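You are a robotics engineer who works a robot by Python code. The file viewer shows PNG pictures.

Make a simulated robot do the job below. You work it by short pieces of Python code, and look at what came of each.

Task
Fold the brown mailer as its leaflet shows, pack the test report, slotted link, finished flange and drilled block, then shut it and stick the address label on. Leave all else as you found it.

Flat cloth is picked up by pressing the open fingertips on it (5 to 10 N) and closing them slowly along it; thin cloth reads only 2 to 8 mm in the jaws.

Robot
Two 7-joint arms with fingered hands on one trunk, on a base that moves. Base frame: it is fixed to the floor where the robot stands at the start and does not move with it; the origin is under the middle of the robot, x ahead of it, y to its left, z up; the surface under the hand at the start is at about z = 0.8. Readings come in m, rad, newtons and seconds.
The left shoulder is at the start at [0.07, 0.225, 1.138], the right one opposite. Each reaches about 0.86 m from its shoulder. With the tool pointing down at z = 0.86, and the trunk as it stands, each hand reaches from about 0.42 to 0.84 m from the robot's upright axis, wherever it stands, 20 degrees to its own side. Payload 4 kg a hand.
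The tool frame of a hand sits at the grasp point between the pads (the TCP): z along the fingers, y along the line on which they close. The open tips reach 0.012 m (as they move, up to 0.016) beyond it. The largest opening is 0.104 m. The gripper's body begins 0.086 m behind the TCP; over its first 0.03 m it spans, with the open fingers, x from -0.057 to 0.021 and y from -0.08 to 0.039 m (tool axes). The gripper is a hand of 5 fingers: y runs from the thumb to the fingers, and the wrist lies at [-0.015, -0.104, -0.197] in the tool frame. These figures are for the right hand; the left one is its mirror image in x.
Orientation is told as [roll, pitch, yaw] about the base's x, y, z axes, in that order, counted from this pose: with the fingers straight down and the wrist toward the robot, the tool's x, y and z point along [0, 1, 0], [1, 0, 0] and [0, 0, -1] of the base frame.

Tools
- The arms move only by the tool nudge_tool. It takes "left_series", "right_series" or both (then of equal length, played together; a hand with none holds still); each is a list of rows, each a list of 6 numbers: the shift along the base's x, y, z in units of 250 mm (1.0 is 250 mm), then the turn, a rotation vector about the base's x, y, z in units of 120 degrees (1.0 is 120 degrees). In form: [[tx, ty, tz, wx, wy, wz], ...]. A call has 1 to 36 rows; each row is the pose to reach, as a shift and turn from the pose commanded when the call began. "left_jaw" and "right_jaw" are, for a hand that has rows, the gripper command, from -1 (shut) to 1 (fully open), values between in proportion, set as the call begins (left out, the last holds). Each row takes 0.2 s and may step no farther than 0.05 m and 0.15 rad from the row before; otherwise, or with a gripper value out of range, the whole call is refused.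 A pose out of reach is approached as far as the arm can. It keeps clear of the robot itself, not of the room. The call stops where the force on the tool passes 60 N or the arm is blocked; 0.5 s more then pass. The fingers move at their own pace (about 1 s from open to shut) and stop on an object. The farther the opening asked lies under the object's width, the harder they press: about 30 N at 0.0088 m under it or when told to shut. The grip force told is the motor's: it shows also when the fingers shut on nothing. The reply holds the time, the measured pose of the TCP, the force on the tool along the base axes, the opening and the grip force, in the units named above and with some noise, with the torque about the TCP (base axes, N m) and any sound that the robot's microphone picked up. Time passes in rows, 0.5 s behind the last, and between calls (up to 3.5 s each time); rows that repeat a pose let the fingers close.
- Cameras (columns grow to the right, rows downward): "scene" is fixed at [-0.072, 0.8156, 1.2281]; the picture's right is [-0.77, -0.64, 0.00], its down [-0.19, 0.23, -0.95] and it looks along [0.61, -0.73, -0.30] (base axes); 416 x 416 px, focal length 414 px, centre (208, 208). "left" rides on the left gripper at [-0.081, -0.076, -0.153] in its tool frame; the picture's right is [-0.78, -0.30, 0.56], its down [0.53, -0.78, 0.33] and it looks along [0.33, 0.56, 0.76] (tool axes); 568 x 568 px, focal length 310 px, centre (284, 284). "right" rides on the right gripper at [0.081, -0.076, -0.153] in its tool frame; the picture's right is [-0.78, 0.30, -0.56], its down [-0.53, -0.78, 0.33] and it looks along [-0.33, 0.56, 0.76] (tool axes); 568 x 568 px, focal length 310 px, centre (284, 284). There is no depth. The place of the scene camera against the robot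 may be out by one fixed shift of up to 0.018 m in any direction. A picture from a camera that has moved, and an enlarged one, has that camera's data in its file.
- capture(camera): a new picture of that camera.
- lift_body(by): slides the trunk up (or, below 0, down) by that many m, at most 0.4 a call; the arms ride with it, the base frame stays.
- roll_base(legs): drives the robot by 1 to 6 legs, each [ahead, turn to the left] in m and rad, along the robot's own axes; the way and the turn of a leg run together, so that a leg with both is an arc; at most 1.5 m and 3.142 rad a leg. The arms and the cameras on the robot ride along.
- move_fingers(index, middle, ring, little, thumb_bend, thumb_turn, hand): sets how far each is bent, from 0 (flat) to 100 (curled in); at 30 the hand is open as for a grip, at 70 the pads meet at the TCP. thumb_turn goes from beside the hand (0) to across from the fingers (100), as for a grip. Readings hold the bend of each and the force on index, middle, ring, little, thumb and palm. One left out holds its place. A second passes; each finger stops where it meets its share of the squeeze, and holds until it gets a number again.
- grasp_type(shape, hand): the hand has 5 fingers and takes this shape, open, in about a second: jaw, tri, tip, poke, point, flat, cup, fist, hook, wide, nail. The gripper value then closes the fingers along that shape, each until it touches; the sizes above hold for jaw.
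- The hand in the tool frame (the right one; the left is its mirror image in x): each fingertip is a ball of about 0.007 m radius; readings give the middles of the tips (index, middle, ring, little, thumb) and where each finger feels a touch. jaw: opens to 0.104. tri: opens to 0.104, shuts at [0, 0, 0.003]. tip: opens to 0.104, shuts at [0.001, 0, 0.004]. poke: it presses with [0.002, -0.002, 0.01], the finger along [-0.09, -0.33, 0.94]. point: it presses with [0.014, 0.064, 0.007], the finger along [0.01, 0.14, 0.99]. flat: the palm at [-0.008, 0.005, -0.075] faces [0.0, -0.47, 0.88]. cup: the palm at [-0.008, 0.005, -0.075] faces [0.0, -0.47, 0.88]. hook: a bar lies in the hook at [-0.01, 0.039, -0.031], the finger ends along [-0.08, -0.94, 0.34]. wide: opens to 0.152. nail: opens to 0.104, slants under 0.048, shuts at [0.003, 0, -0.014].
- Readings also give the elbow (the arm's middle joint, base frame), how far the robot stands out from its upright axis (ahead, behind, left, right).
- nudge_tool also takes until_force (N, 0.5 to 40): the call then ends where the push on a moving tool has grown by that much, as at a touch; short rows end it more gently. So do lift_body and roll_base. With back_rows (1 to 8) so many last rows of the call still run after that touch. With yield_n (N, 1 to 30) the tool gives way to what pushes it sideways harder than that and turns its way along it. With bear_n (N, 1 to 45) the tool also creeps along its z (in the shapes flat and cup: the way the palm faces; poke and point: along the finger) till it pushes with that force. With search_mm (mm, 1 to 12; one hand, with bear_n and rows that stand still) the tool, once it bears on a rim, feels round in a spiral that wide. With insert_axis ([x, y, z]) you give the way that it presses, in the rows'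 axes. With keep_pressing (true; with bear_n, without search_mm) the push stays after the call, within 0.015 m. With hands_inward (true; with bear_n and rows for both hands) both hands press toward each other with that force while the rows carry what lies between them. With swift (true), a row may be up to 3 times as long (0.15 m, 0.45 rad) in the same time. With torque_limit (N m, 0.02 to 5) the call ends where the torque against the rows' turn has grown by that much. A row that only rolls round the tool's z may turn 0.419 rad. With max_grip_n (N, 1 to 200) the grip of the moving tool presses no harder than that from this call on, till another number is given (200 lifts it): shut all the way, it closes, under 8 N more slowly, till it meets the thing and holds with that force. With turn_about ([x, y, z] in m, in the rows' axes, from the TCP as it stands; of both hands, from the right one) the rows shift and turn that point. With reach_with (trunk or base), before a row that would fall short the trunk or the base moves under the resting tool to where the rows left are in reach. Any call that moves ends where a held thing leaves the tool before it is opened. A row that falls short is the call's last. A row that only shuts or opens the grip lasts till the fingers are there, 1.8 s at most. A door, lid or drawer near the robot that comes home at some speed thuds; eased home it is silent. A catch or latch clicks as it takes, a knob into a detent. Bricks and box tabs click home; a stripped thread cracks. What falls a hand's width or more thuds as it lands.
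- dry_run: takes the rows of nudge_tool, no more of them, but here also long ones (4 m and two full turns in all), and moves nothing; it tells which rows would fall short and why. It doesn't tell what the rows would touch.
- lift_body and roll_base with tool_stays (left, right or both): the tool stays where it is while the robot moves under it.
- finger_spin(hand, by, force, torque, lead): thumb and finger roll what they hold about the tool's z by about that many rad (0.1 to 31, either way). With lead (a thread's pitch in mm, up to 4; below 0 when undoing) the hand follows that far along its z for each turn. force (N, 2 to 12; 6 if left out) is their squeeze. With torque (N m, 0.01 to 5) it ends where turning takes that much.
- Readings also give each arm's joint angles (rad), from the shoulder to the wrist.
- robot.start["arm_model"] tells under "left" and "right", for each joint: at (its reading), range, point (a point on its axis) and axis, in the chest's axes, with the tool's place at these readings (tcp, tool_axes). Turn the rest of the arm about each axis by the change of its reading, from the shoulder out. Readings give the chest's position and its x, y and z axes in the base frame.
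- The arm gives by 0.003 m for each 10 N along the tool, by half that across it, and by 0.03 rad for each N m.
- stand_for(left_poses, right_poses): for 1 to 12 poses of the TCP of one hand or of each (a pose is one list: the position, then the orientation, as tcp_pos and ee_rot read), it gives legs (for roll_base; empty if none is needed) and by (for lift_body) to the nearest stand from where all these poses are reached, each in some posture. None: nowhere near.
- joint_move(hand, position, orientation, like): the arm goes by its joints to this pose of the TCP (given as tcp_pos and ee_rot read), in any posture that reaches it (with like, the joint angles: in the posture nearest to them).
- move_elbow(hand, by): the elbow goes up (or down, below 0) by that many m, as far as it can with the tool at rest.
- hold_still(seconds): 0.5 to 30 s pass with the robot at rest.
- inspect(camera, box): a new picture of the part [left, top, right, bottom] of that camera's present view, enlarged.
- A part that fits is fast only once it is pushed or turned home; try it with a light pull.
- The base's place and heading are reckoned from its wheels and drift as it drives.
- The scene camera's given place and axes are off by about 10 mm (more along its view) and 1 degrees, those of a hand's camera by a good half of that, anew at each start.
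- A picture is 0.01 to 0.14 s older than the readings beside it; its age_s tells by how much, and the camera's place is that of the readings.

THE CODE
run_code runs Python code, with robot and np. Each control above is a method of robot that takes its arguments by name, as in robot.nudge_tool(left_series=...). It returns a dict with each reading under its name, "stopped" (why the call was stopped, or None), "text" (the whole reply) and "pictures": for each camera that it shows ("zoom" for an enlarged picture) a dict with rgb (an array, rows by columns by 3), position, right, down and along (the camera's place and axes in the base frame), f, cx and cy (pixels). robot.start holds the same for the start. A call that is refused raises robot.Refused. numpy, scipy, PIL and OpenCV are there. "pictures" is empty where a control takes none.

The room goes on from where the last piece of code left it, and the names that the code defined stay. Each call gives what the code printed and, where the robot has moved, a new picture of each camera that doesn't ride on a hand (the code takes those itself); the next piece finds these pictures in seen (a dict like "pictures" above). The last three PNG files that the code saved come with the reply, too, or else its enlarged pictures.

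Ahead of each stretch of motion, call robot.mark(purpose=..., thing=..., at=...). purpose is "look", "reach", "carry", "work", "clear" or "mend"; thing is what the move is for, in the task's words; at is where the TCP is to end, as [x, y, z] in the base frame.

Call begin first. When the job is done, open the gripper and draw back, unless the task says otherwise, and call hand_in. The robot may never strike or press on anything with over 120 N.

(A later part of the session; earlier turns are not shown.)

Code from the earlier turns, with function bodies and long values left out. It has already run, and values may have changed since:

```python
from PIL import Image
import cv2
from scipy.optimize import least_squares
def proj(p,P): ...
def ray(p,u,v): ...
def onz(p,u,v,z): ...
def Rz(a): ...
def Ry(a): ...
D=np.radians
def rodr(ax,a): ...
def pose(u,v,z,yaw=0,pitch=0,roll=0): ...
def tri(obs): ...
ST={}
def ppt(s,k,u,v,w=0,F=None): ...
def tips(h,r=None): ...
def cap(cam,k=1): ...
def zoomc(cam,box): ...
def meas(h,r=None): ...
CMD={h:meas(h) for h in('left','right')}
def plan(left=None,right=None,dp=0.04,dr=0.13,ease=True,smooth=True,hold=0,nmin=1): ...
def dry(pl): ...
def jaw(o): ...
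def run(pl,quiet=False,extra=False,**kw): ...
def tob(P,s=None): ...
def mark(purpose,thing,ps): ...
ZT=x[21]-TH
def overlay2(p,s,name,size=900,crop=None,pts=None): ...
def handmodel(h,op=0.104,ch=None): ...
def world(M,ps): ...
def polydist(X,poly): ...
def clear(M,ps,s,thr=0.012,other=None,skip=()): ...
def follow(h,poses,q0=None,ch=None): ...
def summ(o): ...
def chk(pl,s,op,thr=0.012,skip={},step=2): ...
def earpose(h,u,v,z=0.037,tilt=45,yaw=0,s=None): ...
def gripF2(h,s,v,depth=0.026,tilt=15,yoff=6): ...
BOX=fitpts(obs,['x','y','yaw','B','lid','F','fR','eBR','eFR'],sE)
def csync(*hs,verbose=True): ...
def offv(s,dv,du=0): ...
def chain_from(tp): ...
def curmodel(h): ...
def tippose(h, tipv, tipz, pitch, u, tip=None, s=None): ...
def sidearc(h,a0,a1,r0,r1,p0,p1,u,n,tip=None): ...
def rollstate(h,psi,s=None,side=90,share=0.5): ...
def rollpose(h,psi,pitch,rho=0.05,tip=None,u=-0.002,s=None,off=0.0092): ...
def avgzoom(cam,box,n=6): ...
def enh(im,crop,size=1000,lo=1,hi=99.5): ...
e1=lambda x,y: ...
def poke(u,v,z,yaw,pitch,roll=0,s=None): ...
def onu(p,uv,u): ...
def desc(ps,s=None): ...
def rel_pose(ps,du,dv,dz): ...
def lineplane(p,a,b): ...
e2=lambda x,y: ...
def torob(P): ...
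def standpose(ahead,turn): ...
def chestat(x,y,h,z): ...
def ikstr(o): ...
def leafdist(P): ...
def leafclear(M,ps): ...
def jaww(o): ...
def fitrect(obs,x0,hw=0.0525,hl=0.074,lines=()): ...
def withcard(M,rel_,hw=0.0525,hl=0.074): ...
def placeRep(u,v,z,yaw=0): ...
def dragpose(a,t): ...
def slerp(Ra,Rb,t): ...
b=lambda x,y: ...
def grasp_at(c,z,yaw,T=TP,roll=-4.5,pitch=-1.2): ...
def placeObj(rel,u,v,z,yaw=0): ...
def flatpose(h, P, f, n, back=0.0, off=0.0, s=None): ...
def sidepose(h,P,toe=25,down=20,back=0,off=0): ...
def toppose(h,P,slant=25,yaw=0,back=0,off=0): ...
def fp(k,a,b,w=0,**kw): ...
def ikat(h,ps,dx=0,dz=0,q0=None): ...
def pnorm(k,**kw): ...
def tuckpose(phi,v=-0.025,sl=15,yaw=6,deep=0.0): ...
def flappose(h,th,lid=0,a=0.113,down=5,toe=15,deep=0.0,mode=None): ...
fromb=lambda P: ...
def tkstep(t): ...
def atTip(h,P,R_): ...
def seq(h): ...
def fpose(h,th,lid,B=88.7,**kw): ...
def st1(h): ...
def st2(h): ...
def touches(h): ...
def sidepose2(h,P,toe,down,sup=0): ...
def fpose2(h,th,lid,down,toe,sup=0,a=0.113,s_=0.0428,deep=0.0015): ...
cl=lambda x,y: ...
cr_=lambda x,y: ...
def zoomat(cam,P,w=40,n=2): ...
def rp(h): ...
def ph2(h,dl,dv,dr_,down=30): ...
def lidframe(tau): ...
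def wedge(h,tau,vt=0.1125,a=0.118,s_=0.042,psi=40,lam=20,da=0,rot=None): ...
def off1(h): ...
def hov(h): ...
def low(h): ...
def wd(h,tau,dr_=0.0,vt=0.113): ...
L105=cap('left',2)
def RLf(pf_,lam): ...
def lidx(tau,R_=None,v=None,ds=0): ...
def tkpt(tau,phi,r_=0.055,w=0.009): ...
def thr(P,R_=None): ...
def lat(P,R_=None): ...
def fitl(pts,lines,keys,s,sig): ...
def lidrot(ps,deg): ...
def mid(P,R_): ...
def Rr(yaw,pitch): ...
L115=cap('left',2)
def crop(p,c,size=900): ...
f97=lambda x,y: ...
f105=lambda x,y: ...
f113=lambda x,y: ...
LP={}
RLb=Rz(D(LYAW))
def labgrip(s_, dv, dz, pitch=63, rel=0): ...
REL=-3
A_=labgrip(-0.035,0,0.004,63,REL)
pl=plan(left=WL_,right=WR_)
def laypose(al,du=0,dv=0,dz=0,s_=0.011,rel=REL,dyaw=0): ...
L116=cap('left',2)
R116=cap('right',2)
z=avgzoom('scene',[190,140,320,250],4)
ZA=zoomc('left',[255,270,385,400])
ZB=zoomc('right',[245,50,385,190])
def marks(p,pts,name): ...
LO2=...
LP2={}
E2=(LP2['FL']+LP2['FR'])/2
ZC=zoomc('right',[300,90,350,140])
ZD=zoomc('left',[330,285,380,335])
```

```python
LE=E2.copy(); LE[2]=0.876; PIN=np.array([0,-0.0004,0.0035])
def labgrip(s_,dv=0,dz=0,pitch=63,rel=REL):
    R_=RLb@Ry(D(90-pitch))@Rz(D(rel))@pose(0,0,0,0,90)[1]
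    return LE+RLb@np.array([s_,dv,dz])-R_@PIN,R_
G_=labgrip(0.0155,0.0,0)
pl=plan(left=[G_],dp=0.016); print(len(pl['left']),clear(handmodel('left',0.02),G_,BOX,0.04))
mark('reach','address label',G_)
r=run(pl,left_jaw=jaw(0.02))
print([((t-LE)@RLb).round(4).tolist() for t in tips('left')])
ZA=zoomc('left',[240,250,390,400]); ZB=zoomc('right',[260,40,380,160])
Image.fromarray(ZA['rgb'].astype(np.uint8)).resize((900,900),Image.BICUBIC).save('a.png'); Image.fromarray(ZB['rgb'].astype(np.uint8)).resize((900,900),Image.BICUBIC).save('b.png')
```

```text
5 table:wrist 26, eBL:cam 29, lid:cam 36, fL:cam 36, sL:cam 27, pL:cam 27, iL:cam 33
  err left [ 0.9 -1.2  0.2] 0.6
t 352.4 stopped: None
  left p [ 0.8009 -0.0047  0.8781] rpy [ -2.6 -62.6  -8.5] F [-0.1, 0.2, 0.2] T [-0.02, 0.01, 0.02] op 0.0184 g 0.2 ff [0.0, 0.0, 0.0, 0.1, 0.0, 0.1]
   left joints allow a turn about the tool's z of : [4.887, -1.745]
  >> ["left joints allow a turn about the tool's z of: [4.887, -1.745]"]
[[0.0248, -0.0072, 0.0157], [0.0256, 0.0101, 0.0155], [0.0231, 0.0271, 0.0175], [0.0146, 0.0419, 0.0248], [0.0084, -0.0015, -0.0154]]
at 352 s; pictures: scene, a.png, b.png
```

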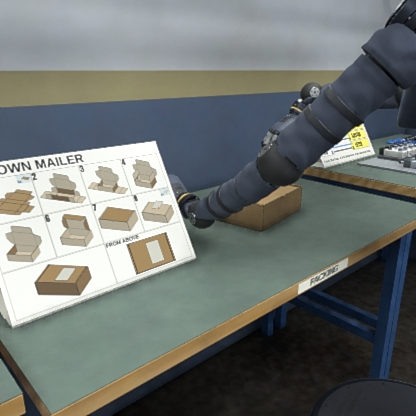

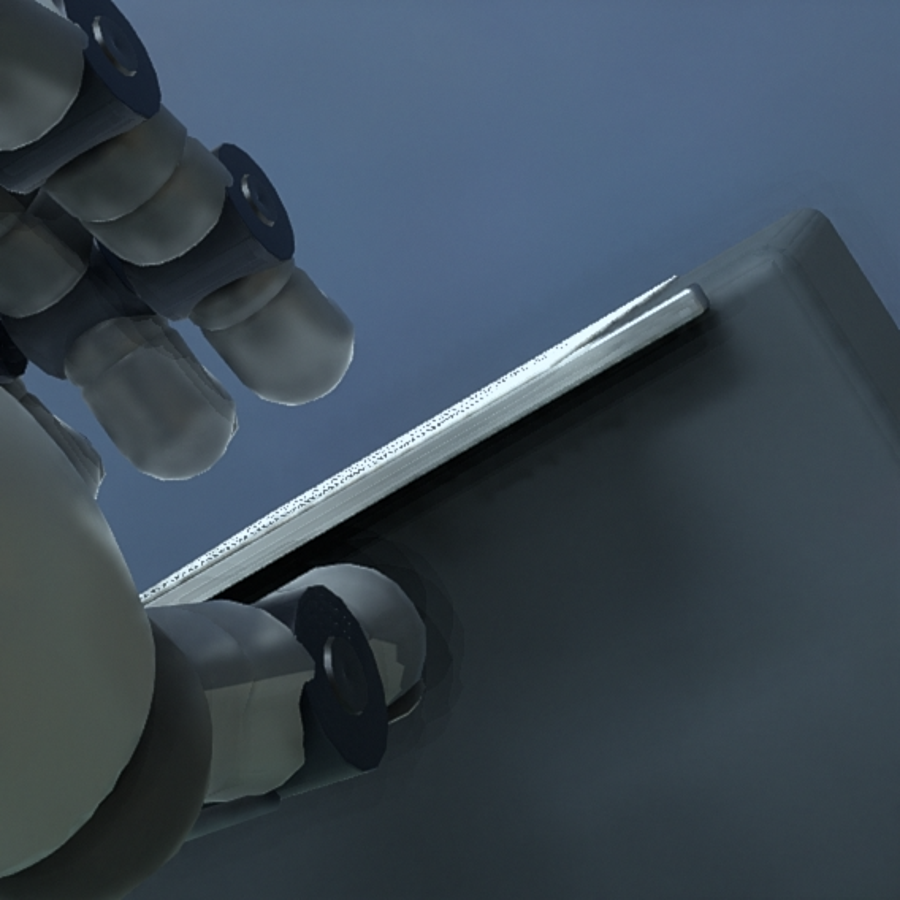

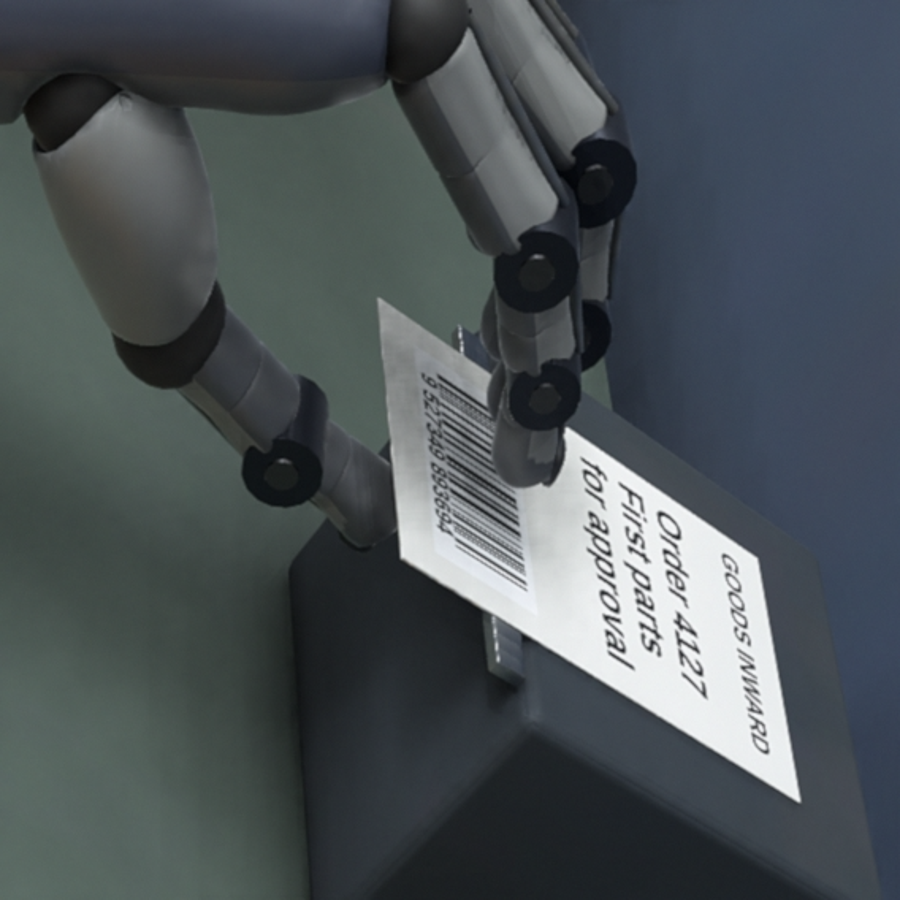

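```python
mark('reach','address label',G_)
r=run({'left':[CMD['left']]*3},left_jaw=-1,max_grip_n=15)
print([((t-LE)@RLb).round(4).tolist() for t in tips('left')],ST['left_touch'])
ZA=zoomc('left',[240,250,390,400]); ZB=zoomc('right',[260,40,380,160])
Image.fromarray(ZA['rgb'].astype(np.uint8)).resize((900,900),Image.BICUBIC).save('a.png'); Image.fromarray(ZB['rgb'].astype(np.uint8)).resize((900,900),Image.BICUBIC).save('b.png')
```

```text
err left [-1.1 -1.3  2.1] 0.4
t 353.8 stopped: None
  left p [ 0.7989 -0.0048  0.88  ] rpy [ -2.4 -63.   -8.6] F [-0.7, 0.1, 2.5] T [0.07, -0.18, -0.01] op 0.0006 g 14.9 ff [8.3, 3.9, 3.6, 0.0, 14.0, 0.1]
   left_touch : [[-0.0079, 0.0012, 0.006], [0.0105, 0.0016, 0.0079], [0.0281, -0.001, 0.0036], None, [-0.0001, -0.0048, -0.0048]]
   left joints allow a turn about the tool's z of : [4.887, -1.745]
  >> ["left joints allow a turn about the tool's z of: [4.887, -1.745]"]
[[0.018, -0.0069, 0.007], [0.018, 0.0091, 0.0061], [0.0152, 0.0262, 0.0061], [0.0037, 0.0422, 0.0101], [0.0098, -0.0018, -0.0039]] [[-0.0079, 0.0012, 0.006], [0.0105, 0.0016, 0.0079], [0.0281, -0.001, 0.0036], None, [-0.0001, -0.0048, -0.0048]]
at 354 s; pictures: scene, a.png, b.png
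```

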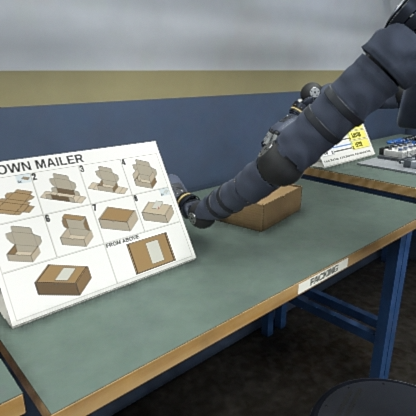

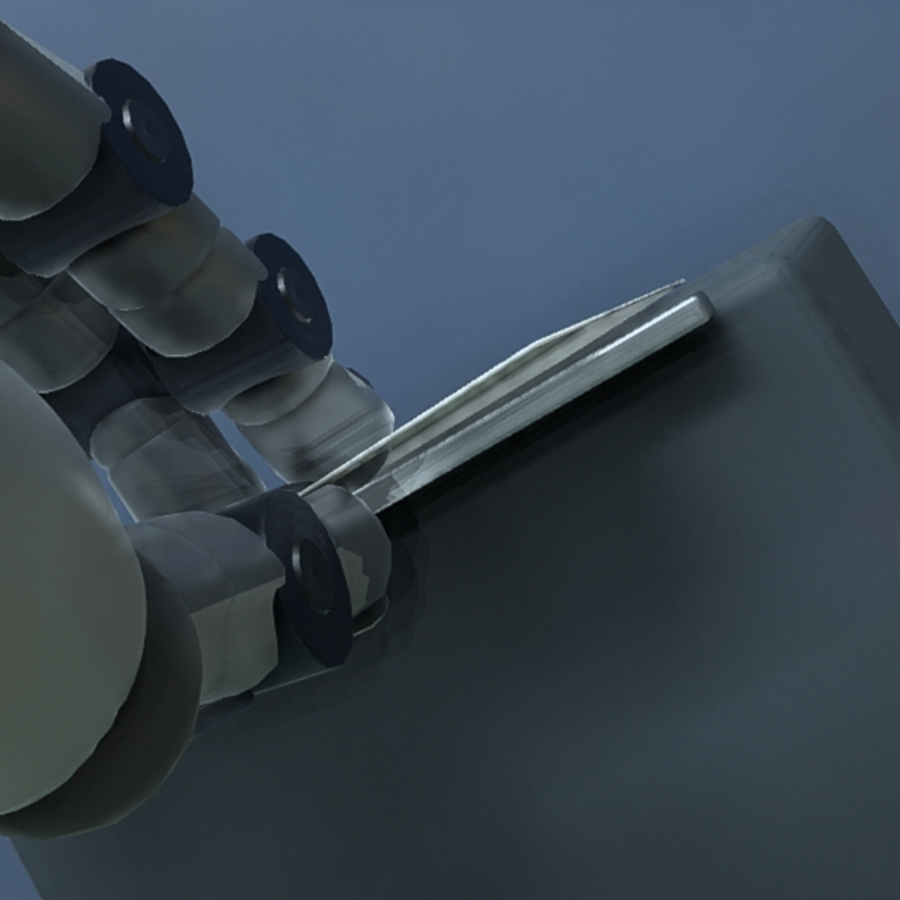

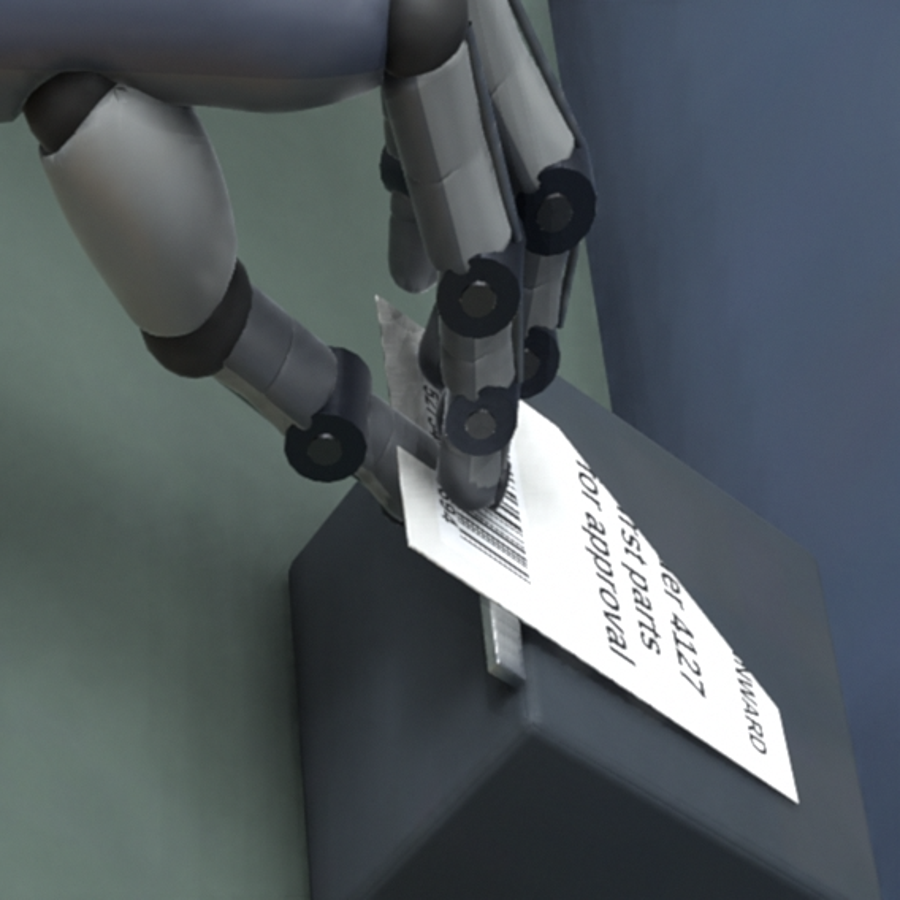

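```python
p0,R0_=CMD['left']
W_=[(p0+RLb@np.array([-0.002,0,0.02]),R0_),(p0+RLb@np.array([-0.012,0,0.05]),R0_),(p0+RLb@np.array([-0.04,-0.01,0.085]),R0_)]
pl=plan(left=W_,dp=0.016)
mark('carry','address label',W_[-1])
r=run(pl,max_grip_n=10)
print(ST['left_fingertips'],ST['left_touch'])
L117=cap('left',2); R117=cap('right',2)
Image.fromarray(L117['rgb'].astype(np.uint8)).save('a.png'); Image.fromarray(R117['rgb'].astype(np.uint8)).save('b.png')
```

```text
err left [-1.  -2.4 -0.6] 0.5
t 355.8 stopped: None
  left p [ 0.7581 -0.0104  0.9623] rpy [ -2.7 -62.5  -8.3] F [-0.6, 0.7, -0.5] T [0.0, 0.01, -0.03] op 0.0001 g 9.7 ff [6.0, 0.7, 1.5, 0.0, 8.1, 0.0]
   left_touch : [[-0.0081, 0.0006, 0.0044], [0.0106, -0.0017, 0.0034], [0.0258, -0.0049, 0.0004], None, [0.0001, -0.0006, 0.0033]]
   left joints allow a turn about the tool's z of : [2.618, -1.222]
  >> ["left joints allow a turn about the tool's z of: [2.618, -1.222]"]
[[-0.0069, 0.0059, 0.0045], [0.011, 0.0039, 0.0033], [0.0265, 0.0004, 0.0005], [0.0429, 0.0016, -0.0122], [-0.0012, -0.0054, 0.0016]] [[-0.0081, 0.0006, 0.0044], [0.0106, -0.0017, 0.0034], [0.0258, -0.0049, 0.0004], None, [0.0001, -0.0006, 0.0033]]
at 356 s; pictures: scene, a.png, b.png
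```

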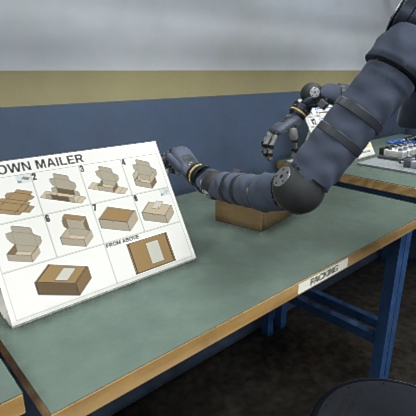

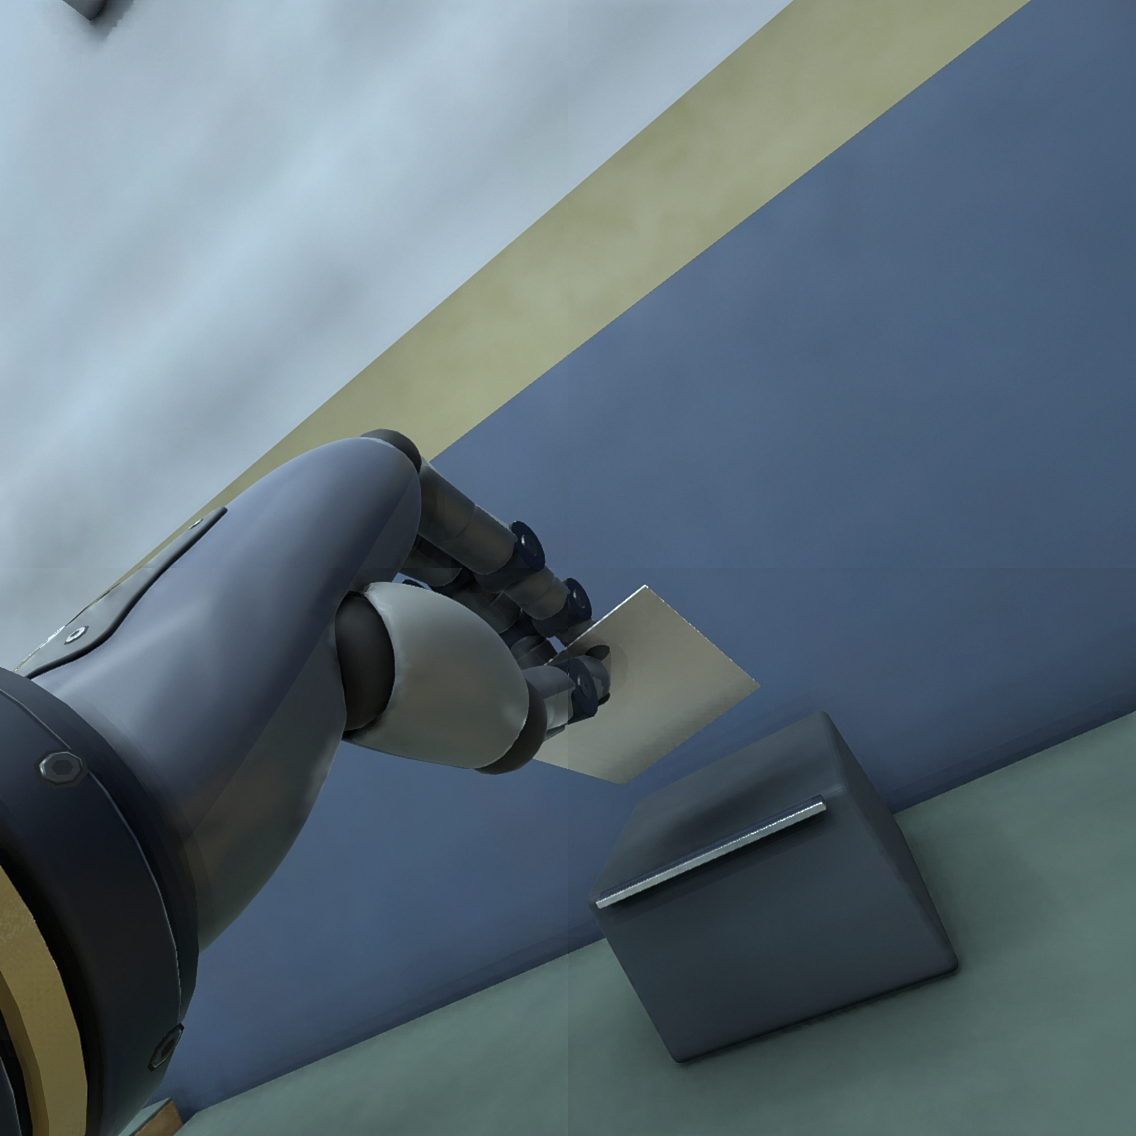

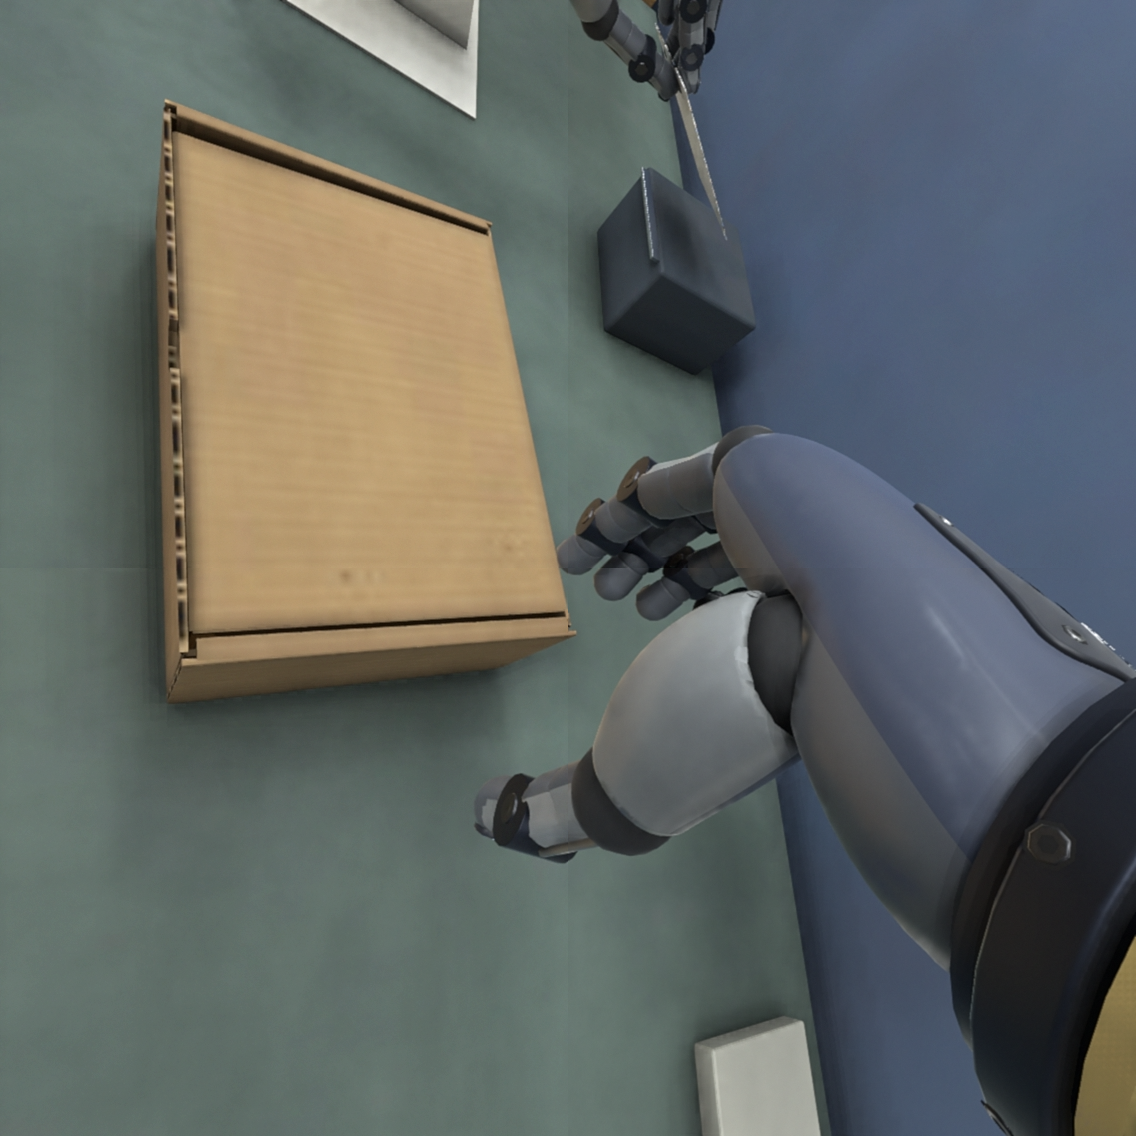

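```python
from scipy.spatial.transform import Rotation as Rot
LL,LWd=0.1135,0.074
LC={'FL':np.array([-LL/2,LWd/2,0]),'FR':np.array([-LL/2,-LWd/2,0]),'BR':np.array([LL/2,-LWd/2,0]),'BL':np.array([LL/2,LWd/2,0])}
def fitlab(obs,c0,R0l,plane=(),lines=()):
    def f(x):
        Rl=Rot.from_rotvec(x[3:]).as_matrix()@R0l; c=c0+x[:3]; r=[]
        for p,k,uv in obs:
            P_=c+Rl@LC[k]; r+=list((proj(p,P_)-uv)*((P_-p['position'])@p['along'])/p['f']/0.001)
        for p,(k1,k2),uv in lines:
            A1_=c+Rl@LC[k1]; n=np.cross(Rl@(LC[k2]-LC[k1]),ray(p,*uv)); n/=np.linalg.norm(n); r.append((A1_-p['position'])@n/0.001)
        for P_ in plane: r.append((P_-c)@Rl[:,2]/0.001)
        return np.r_[r,x[:3]/0.05,x[3:]/0.5]
    o=least_squares(f,np.zeros(6)); print('res',o.fun[:-6].round(1)); return c0+o.x[:3],Rot.from_rotvec(o.x[3:]).as_matrix()@R0l
pm,Rm=meas('left'); tch=[pm+Rm@np.array(t) for t in ST['left_touch'] if t is not None]
Rl0=RLb@Ry(D(30)); c_,Rl=fitlab([(L117,'FR',(645,586)),(L117,'BR',(760,686)),(L117,'BL',(625,783)),(R117,'BR',(726,239))],pm+Rl0@np.array([0.045,0,0]),Rl0,tch,[(L117,('FL','FR'),(560,653)),(L117,('FL','BL'),(545,762))])
LT=(Rm.T@(c_-pm),Rm.T@Rl); print(LT[0].round(4),LT[1].round(3),Rot.from_matrix(Rl).as_euler('ZYX',degrees=True).round(1))
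print('pinch in label',((tch[-1]-c_)@Rl).round(4),[((t-c_)@Rl).round(4).tolist() for t in tips('left')])
# box pose
s=fitl([(R117,('sL',0.0801,0.2013),(492,223)),(R117,('sL',-0.0801,0.2013),(167,100)),(R117,('sR',0.0801,-0.2013),(576,633)),(R117,('sR',-0.0801,-0.2013),(183,666)),(R117,('sR',-0.0801,-0.122),(170,702)),(R117,('lid',0.3115,-0.1127),(193,632)),(R117,('lid',0.3115,0.1127),(175,133))],[],['x','y','yaw','lid','z'],BOX,dict(x=.004,y=.004,yaw=1,lid=3,z=0.001))
overlay2(R117,s,'a.png',1100)
```

```text
res [-0.   0.2  0.9  0.5  0.   0.4  0.8 -0.9 -0.   0.4  0.1  0.5 -0.6  0.1]
[ 0.0058 -0.0032  0.0444] [[ 0.053  0.988  0.145]
 [-0.05  -0.142  0.989]
 [ 0.997 -0.059  0.041]] [-7.9 30.3 -8. ]
pinch in label [-0.0414 -0.0036  0.0001] [[-0.0409, -0.0115, 0.0055], [-0.041, 0.0065, 0.0061], [-0.0428, 0.0225, 0.0048], [-0.0547, 0.0393, 0.0078], [-0.0429, -0.0041, -0.0049]]
{'x': 0.5898, 'y': -0.2253, 'yaw': 3.7, 'lid': 90.3, 'z': 0.8013} res mm [ 0.5  1.2 -0.3  1.3  0.4 -1.1  0.5 -1.7 -0.9 -0.2 -0.1  1.4 -0.4 -0.4]
at 356 s; pictures: a.png
```

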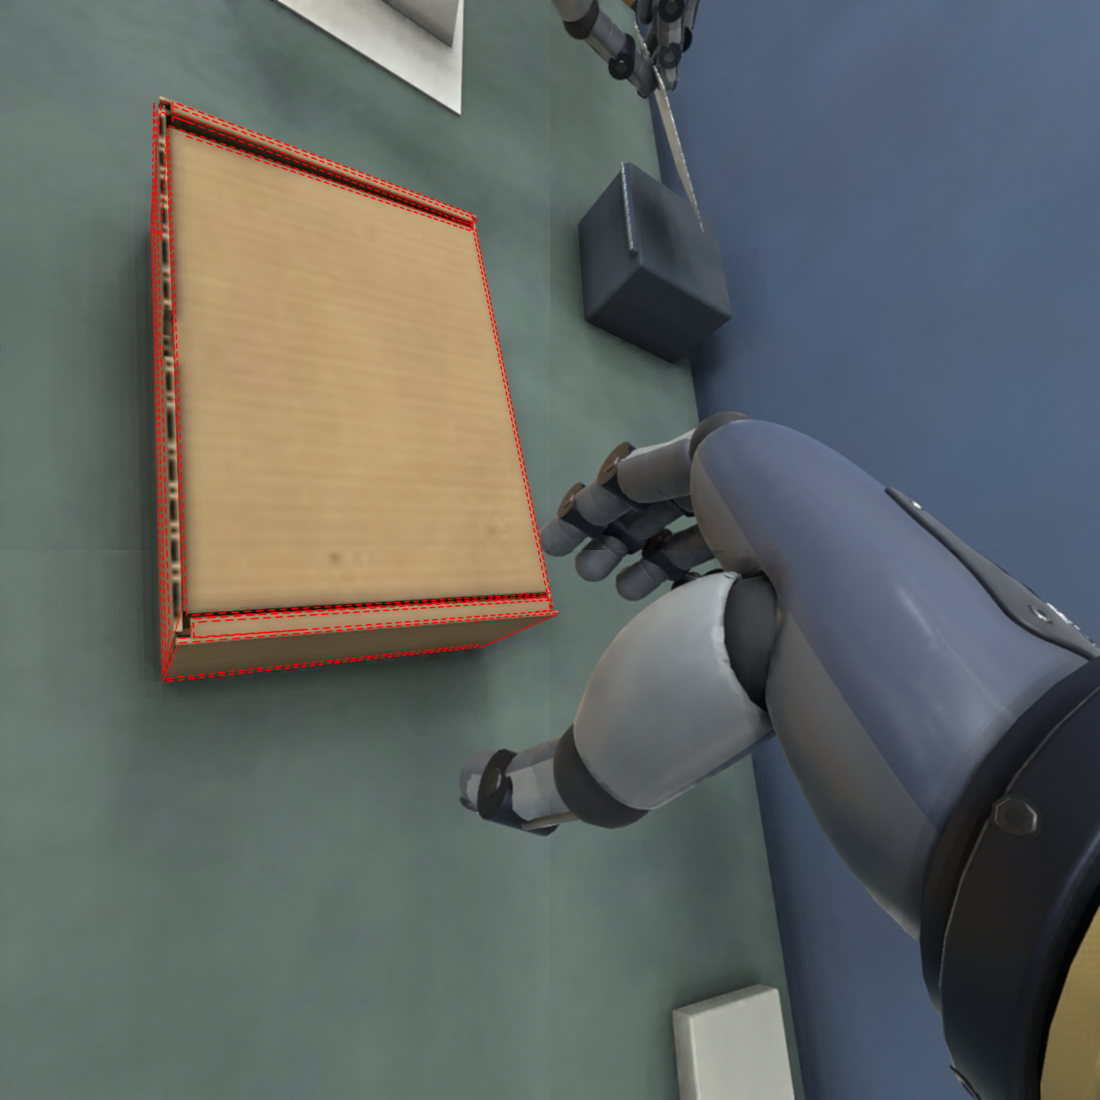

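```python
BOX.update(x=0.590,y=-0.2257,yaw=3.6,F=89.5,lid=90.2); Rb=Rz(D(BOX['yaw'])); O=np.array([BOX['x'],BOX['y'],ZT])
def laypose(al,du=0,dv=0,dz=0):
    Rl_=Rb@Ry(D(al)); c=fromb([LL/2+du,-0.020+dv,0.0806+dz])-Rl_@np.array([LL/2,0,0]); R_=Rl_@LT[1].T
    return c-R_@LT[0],R_
ML0=curmodel('left'); MRr=curmodel('right'); IXR=np.array(ST['right_fingertips'][0]); print(IXR)
def ridx(u,v,z,yaw=75,pitch=-8,roll=0):
    R_=Rb@pose(0,0,0,yaw,pitch,0)[1]; R_=rodr(R_[:,1],D(roll))@R_; return fromb([u,v,z])-R_@IXR,R_
for al in(16,18,20,22): print(al,clear(ML0,laypose(al),BOX,0.03),'|',clear(handmodel('left',0.012),laypose(al),BOX,0.012))
for yw in(60,75,90): print(yw,clear(MRr,ridx(0.043,-0.02,0.094,yw),BOX,0.012,(ML0,laypose(20))),summ(follow('right',[CMD['right'],ridx(0.043,-0.02,0.094,yw)])))
HV=laypose(20,dz=0.009); p0,R0_=CMD['left']
WL_=[(np.array([0.66,-0.09,0.975]),slerp(R0_,HV[1],0.35)),(HV[0]+np.array([0.012,0.03,0.03]),slerp(R0_,HV[1],0.85)),HV]
WR_=[ridx(0.046,-0.055,0.14)]
pl=plan(left=WL_,right=WR_,dp=0.03)
chk(pl,BOX,{'left':ML0,'right':MRr},0.012,step=1); dry(pl)
for p_,R_ in pl['left']:
    c=p_+R_@LT[0]; Rl_=R_@LT[1]; print(min(tob(c+Rl_@v)[2] for v in LC.values()).round(3),end=' ')
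print(min((leafclear(ML0,ps) for ps in pl['left']),key=lambda a:a[1]))
```

```text
[0.0055 0.0424 0.0041]
16 table:wrist 9, F:thumb1 6, lid:thumb1 10, tk:thumb1 10 | table:wrist 9, F:thumb1 -0, lid:thumb2 -0, tk:thumb1 2
18 table:wrist 20, F:thumb1 11, lid:thumb1 15, tk:thumb1 15 | F:thumb1 4, lid:thumb2 4, tk:thumb1 6
20 F:thumb1 16, lid:thumb1 19, tk:thumb1 19 | F:thumb1 9, lid:thumb2 8, tk:thumb1 11
22 F:thumb1 21, lid:thumb1 24, tk:thumb1 24 | 
60 B:ringtip 11, lid:midtip 7 ('margin 0.75 err 0.0000 step 0.32', array([ 0.75,  0.93, -0.9 ,  1.76,  1.32, -1.  , -0.34]), array([ 0.85,  0.61, -1.07,  1.55,  1.13, -1.1 , -0.28]))
75 B:ringtip 10, lid:midtip 7 ('margin 0.75 err 0.0000 step 0.37', array([ 0.75,  0.93, -0.9 ,  1.76,  1.32, -1.  , -0.34]), array([ 0.9 ,  0.56, -1.08,  1.41,  1.31, -1.15, -0.65]))
90 B:ringtip 10, lid:midtip 7 ('margin 0.75 err 0.0000 step 0.66', array([ 0.75,  0.93, -0.9 ,  1.76,  1.32, -1.  , -0.34]), array([ 0.97,  0.5 , -1.1 ,  1.25,  1.45, -1.24, -1.  ]))
left 13 rows ('margin 0.43 err 0.0000 step 0.14', array([ 0.41,  0.41, -0.69,  1.32,  1.22,  0.4 , -0.64]), array([ 0.09,  0.03, -1.05,  1.35,  1.12,  1.02, -1.21]))
right 13 rows ('margin 0.76 err 0.0000 step 0.03', array([ 0.76,  0.92, -0.91,  1.75,  1.32, -1.01, -0.35]), array([ 1.01,  0.68, -1.12,  1.47,  1.44, -1.18, -0.66]))
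every row is in reach
left fingertips at the last pose, as now bent (base frame): [[0.558, -0.26, 0.927], [0.557, -0.242, 0.929], [0.554, -0.226, 0.929], [0.544, -0.21, 0.935], [0.553, -0.253, 0.918]]
right fingertips at the last pose, as now bent (base frame): [[0.639, -0.278, 0.94], [0.656, -0.281, 0.94], [0.672, -0.283, 0.942], [0.687, -0.283, 0.956], [0.628, -0.361, 0.953]]
0.11 0.116 0.121 0.124 0.126 0.127 0.127 0.126 0.123 0.119 0.111 0.097 0.09 ('palm', np.float64(0.064))
at 356 s; pictures: scene
```

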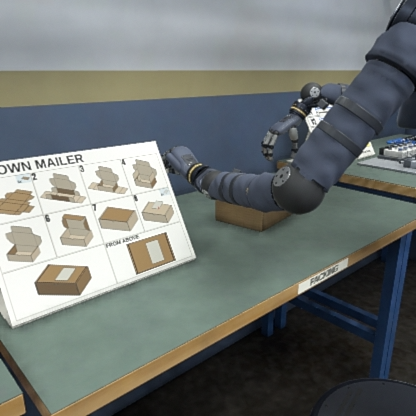

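```python
poly=[(v[0],v[1]) for v in(LC['FL'],LC['FR'],LC['BR'],LC['BL'])]; dm=[]
for (p_,R_),pr in zip(pl['left'],pl['right']):
    c=p_+R_@LT[0]; Rl_=R_@LT[1]; Wp,rad,N=world(MRr,pr); dm.append((polydist((Wp-c)@Rl_,poly)-rad).min())
print(np.round(dm,3))
assert min(dm)>0.015
mark('carry','address label',HV)
r=run(pl)
print(ST['left_fingertips'],ST['left_touch'])
L118=cap('left',2); R118=cap('right',2)
Image.fromarray(L118['rgb'].astype(np.uint8)).save('a.png'); Image.fromarray(R118['rgb'].astype(np.uint8)).save('b.png')
z=avgzoom('scene',[200,130,320,250],4); enh(z['rgb'],(0,0,z['rgb'].shape[1],z['rgb'].shape[0]),1000).save('c.png')
```

```text
[0.285 0.255 0.226 0.198 0.169 0.141 0.114 0.087 0.061 0.038 0.022 0.028 0.036]
  err left [-0.3 -1.3 -2. ] 0.3
  err right [ 0.  -0.5 -0.8] 0.2
t 359.0 stopped: None
  left p [ 0.5528 -0.253   0.9227] rpy [ 21.7 -70.9 -22.6] F [0.1, -0.7, 0.9] T [0.05, 0.01, 0.0] op 0.0001 g 10.1 ff [5.8, 0.6, 1.1, 0.1, 7.7, 0.0]
  right p [ 0.6366 -0.3199  0.9491] rpy [ 0.2  8.1 78.6] F [-0.5, 0.6, -0.2] T [-0.03, -0.01, 0.0] op 0.0712 g 0.0 ff [0.0, 0.0, 0.0, 0.0, 0.0, 0.1]
   left_touch : [[-0.0058, -0.0002, 0.0029], [0.01, -0.0024, 0.0019], [0.0265, -0.0053, 0.0004], None, [0.001, -0.0013, 0.0036]]
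   left joints allow a turn about the tool's z of : [1.222, -0.175]
   right joints allow a turn about the tool's z of : [2.094, -2.269]
  >> ["left joints allow a turn about the tool's z of: [1.222, -0.175]", "right joints allow a turn about the tool's z of: [2.094, -2.269]"]
[[-0.0049, 0.005, 0.0042], [0.011, 0.0039, 0.0033], [0.0274, -0.0006, -0.0004], [0.0429, 0.0016, -0.0122], [-0.0007, -0.0059, 0.0016]] [[-0.0058, -0.0002, 0.0029], [0.01, -0.0024, 0.0019], [0.0265, -0.0053, 0.0004], None, [0.001, -0.0013, 0.0036]]
at 359 s; pictures: scene, a.png, b.png, c.png
```

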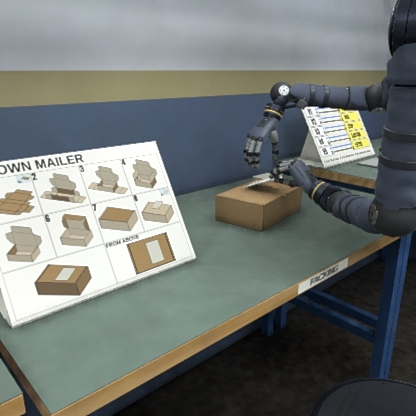

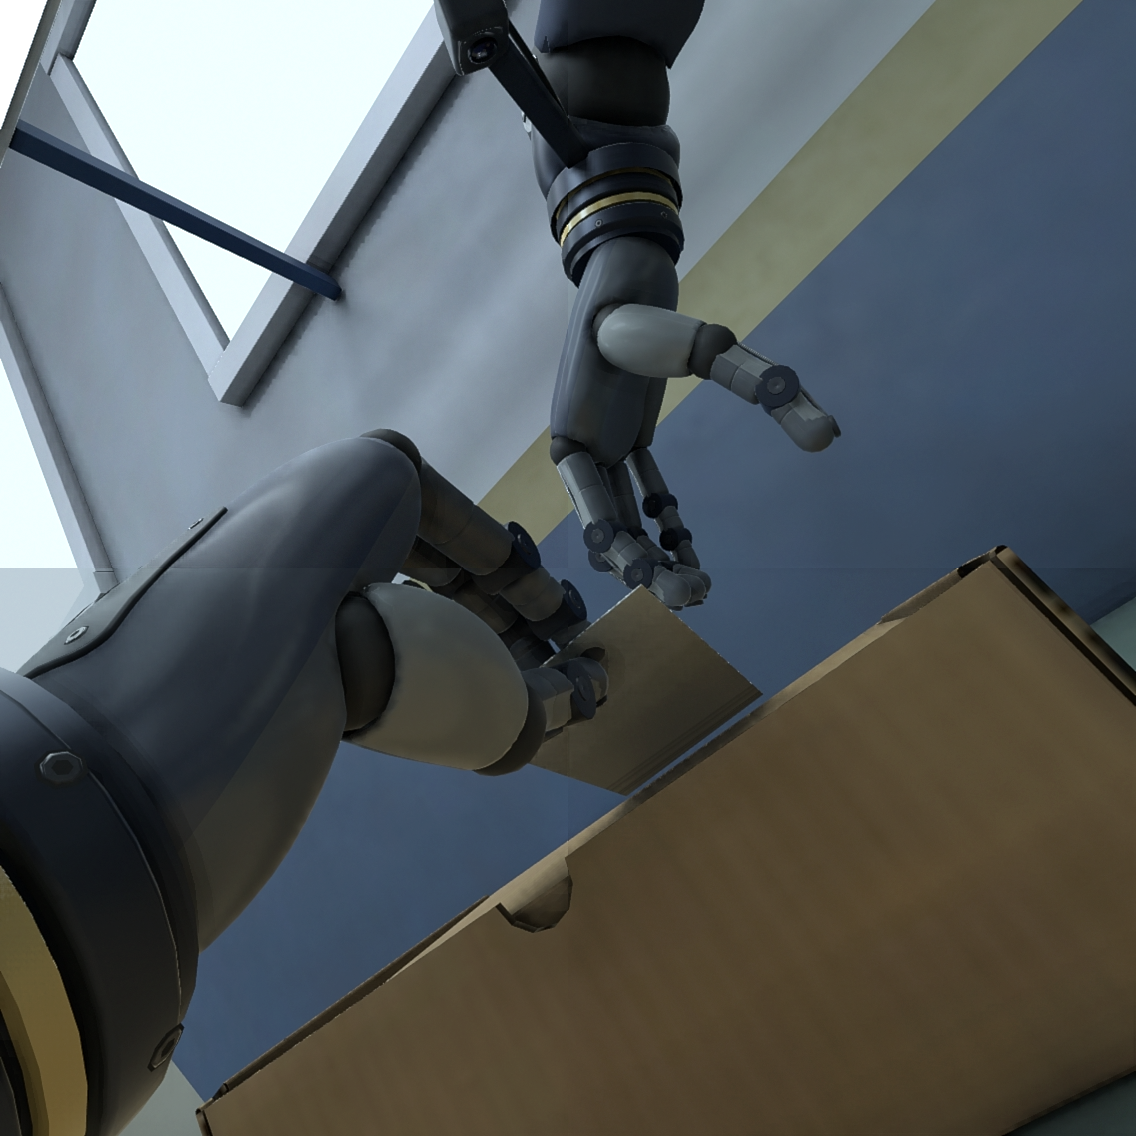

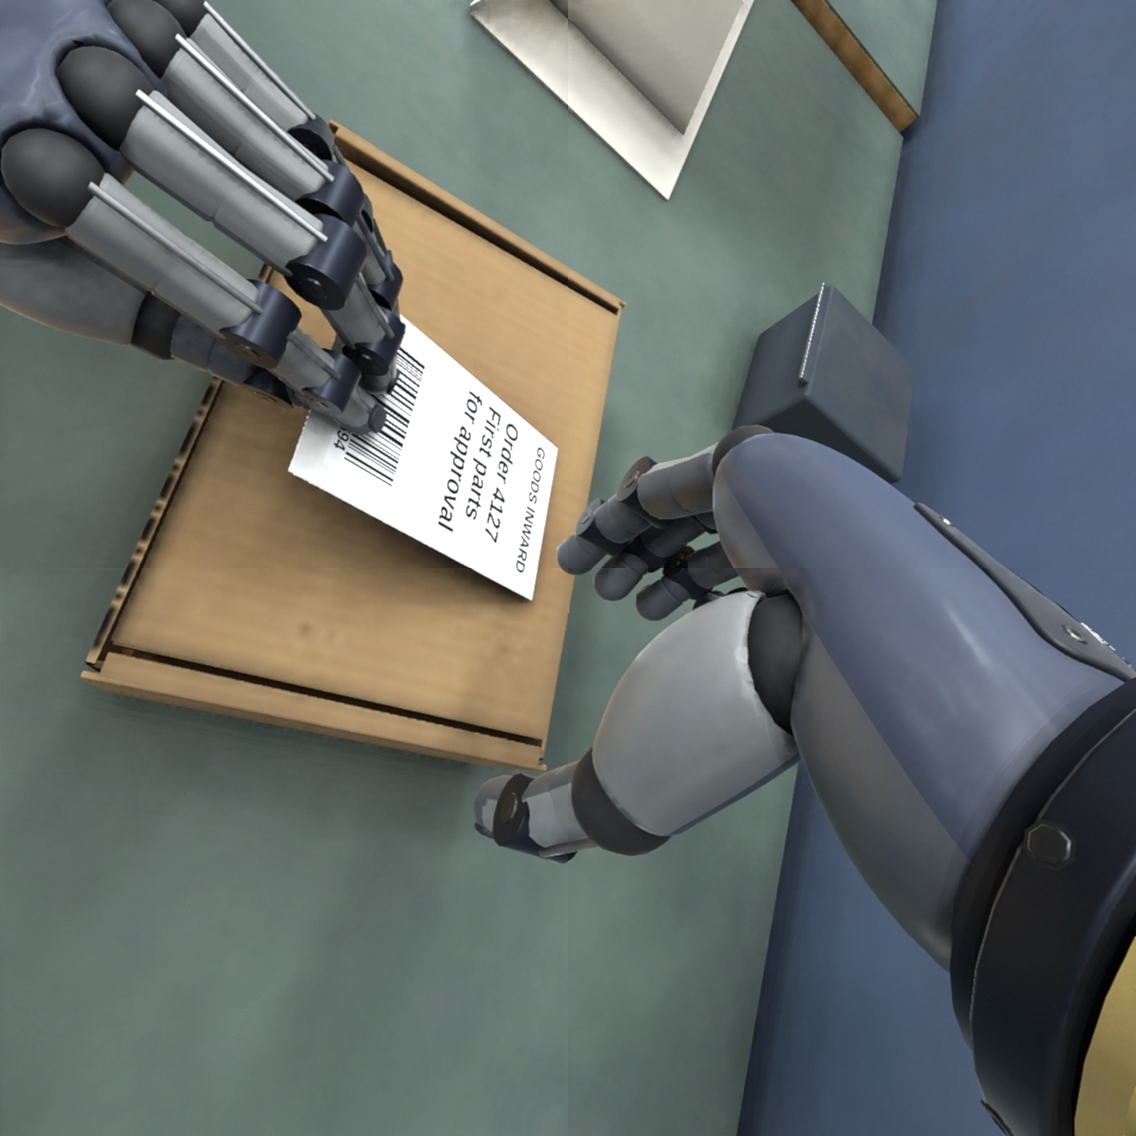

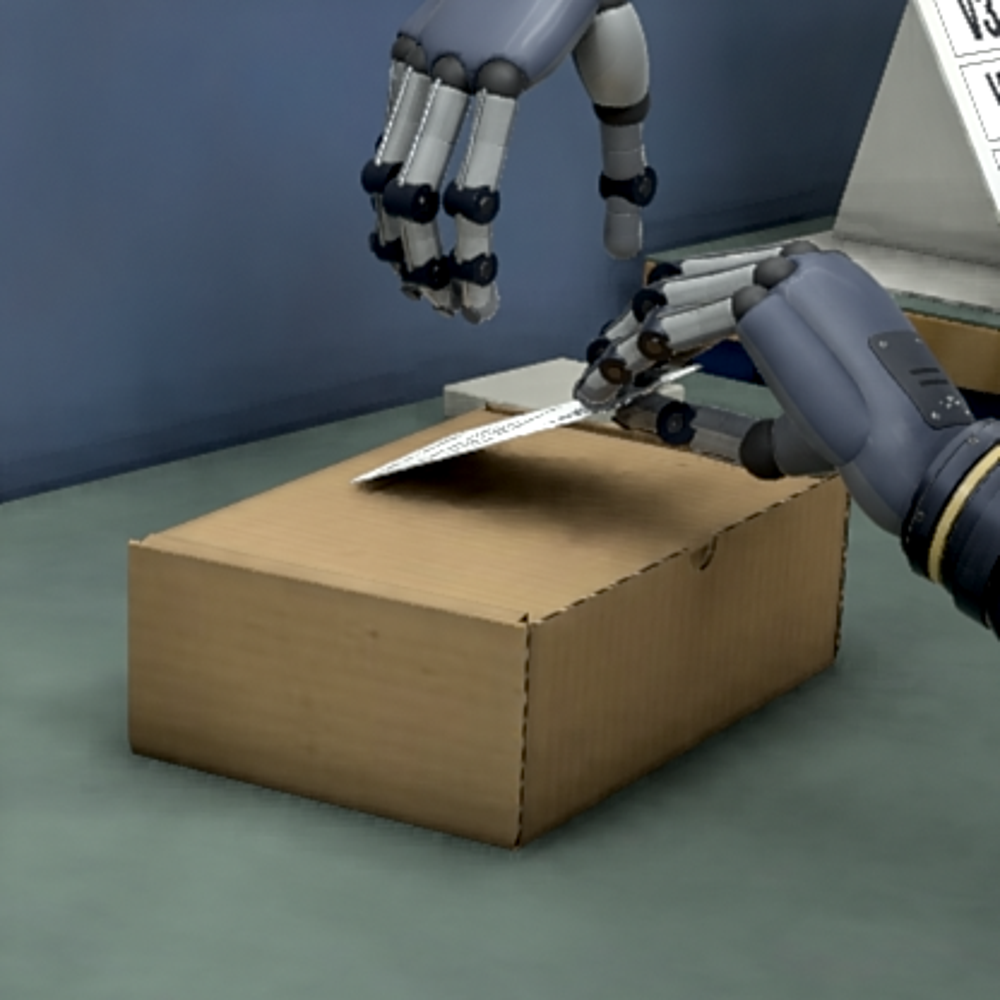

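```python
pm,Rm=meas('left'); tch=[pm+Rm@np.array(t) for t in ST['left_touch'] if t is not None]
c_,Rl=fitlab([(L118,'FR',(640,586)),(L118,'BR',(763,694)),(L118,'BL',(627,797)),(R118,'BR',(531,600)),(R118,'BL',(558,449)),(R118,'FR',(288,469))],pm+Rm@LT[0],Rm@LT[1],tch,[(R118,('FL','BL'),(403,317))])
s=fitl([(R118,('sL',0.0801,0.2013),(625,303)),(R118,('sL',-0.0801,0.2013),(333,120)),(R118,('sR',0.0801,-0.2013),(546,769)),(R118,('sR',-0.0801,-0.2013),(82,677)),(R118,('lid',0.3115,-0.1127),(112,642)),(R118,('lid',0.157,-0.1127),(543,739)),(L118,('F',-0.1568,-0.1204),(989,560)),(L118,('F',-0.1568,0.1204),(204,1107))],[],['x','y','yaw','lid','z','F'],BOX,dict(x=.004,y=.004,yaw=1,lid=3,z=0.001,F=2))
print(Rot.from_matrix(Rz(D(s['yaw'])).T@Rl).as_euler('ZYX',degrees=True).round(1),{k:tob(c_+Rl@v,s).round(4).tolist() for k,v in LC.items()})
print('lid top',[tob(ppt(s,'lid',x_,-0.02,-0.0015),s).round(4) for x_ in(0.178,0.29)])
# same-camera check: far corners dropped on the lid plane
for uv in((531,600),(558,449)): print(tob(onz(R118,*uv,ZT+0.0845),s).round(4))
```

```text
res [-0.   2.1 -1.   0.8  0.1  0.   0.5 -0.  -0.3  1.  -1.5  0.  -1.9 -1.3 -0.7 -0.6 -1.1]
{'x': 0.5903, 'y': -0.225, 'yaw': 3.7, 'lid': 90.1, 'z': 0.803, 'F': 89.7} res mm [ 0.8  0.8 -1.5  0.2  0.7 -0.8  0.  -1.7 -1.1  1.1  0.5  1.4 -0.1  1.9  0.6  1.8]
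[ 0.1 21.4 -1.9] {'FL': [-0.0499, 0.0161, 0.1257], 'FR': [-0.0488, -0.0579, 0.128], 'BR': [0.0569, -0.0576, 0.0866], 'BL': [0.0558, 0.0163, 0.0843]}
lid top [array([ 0.0563, -0.02  ,  0.0821]), array([-0.0557, -0.02  ,  0.0799])]
[ 0.0573 -0.0571  0.0845]
[0.0559 0.0174 0.0845]
at 359 s; pictures: none, as the robot has not moved
```

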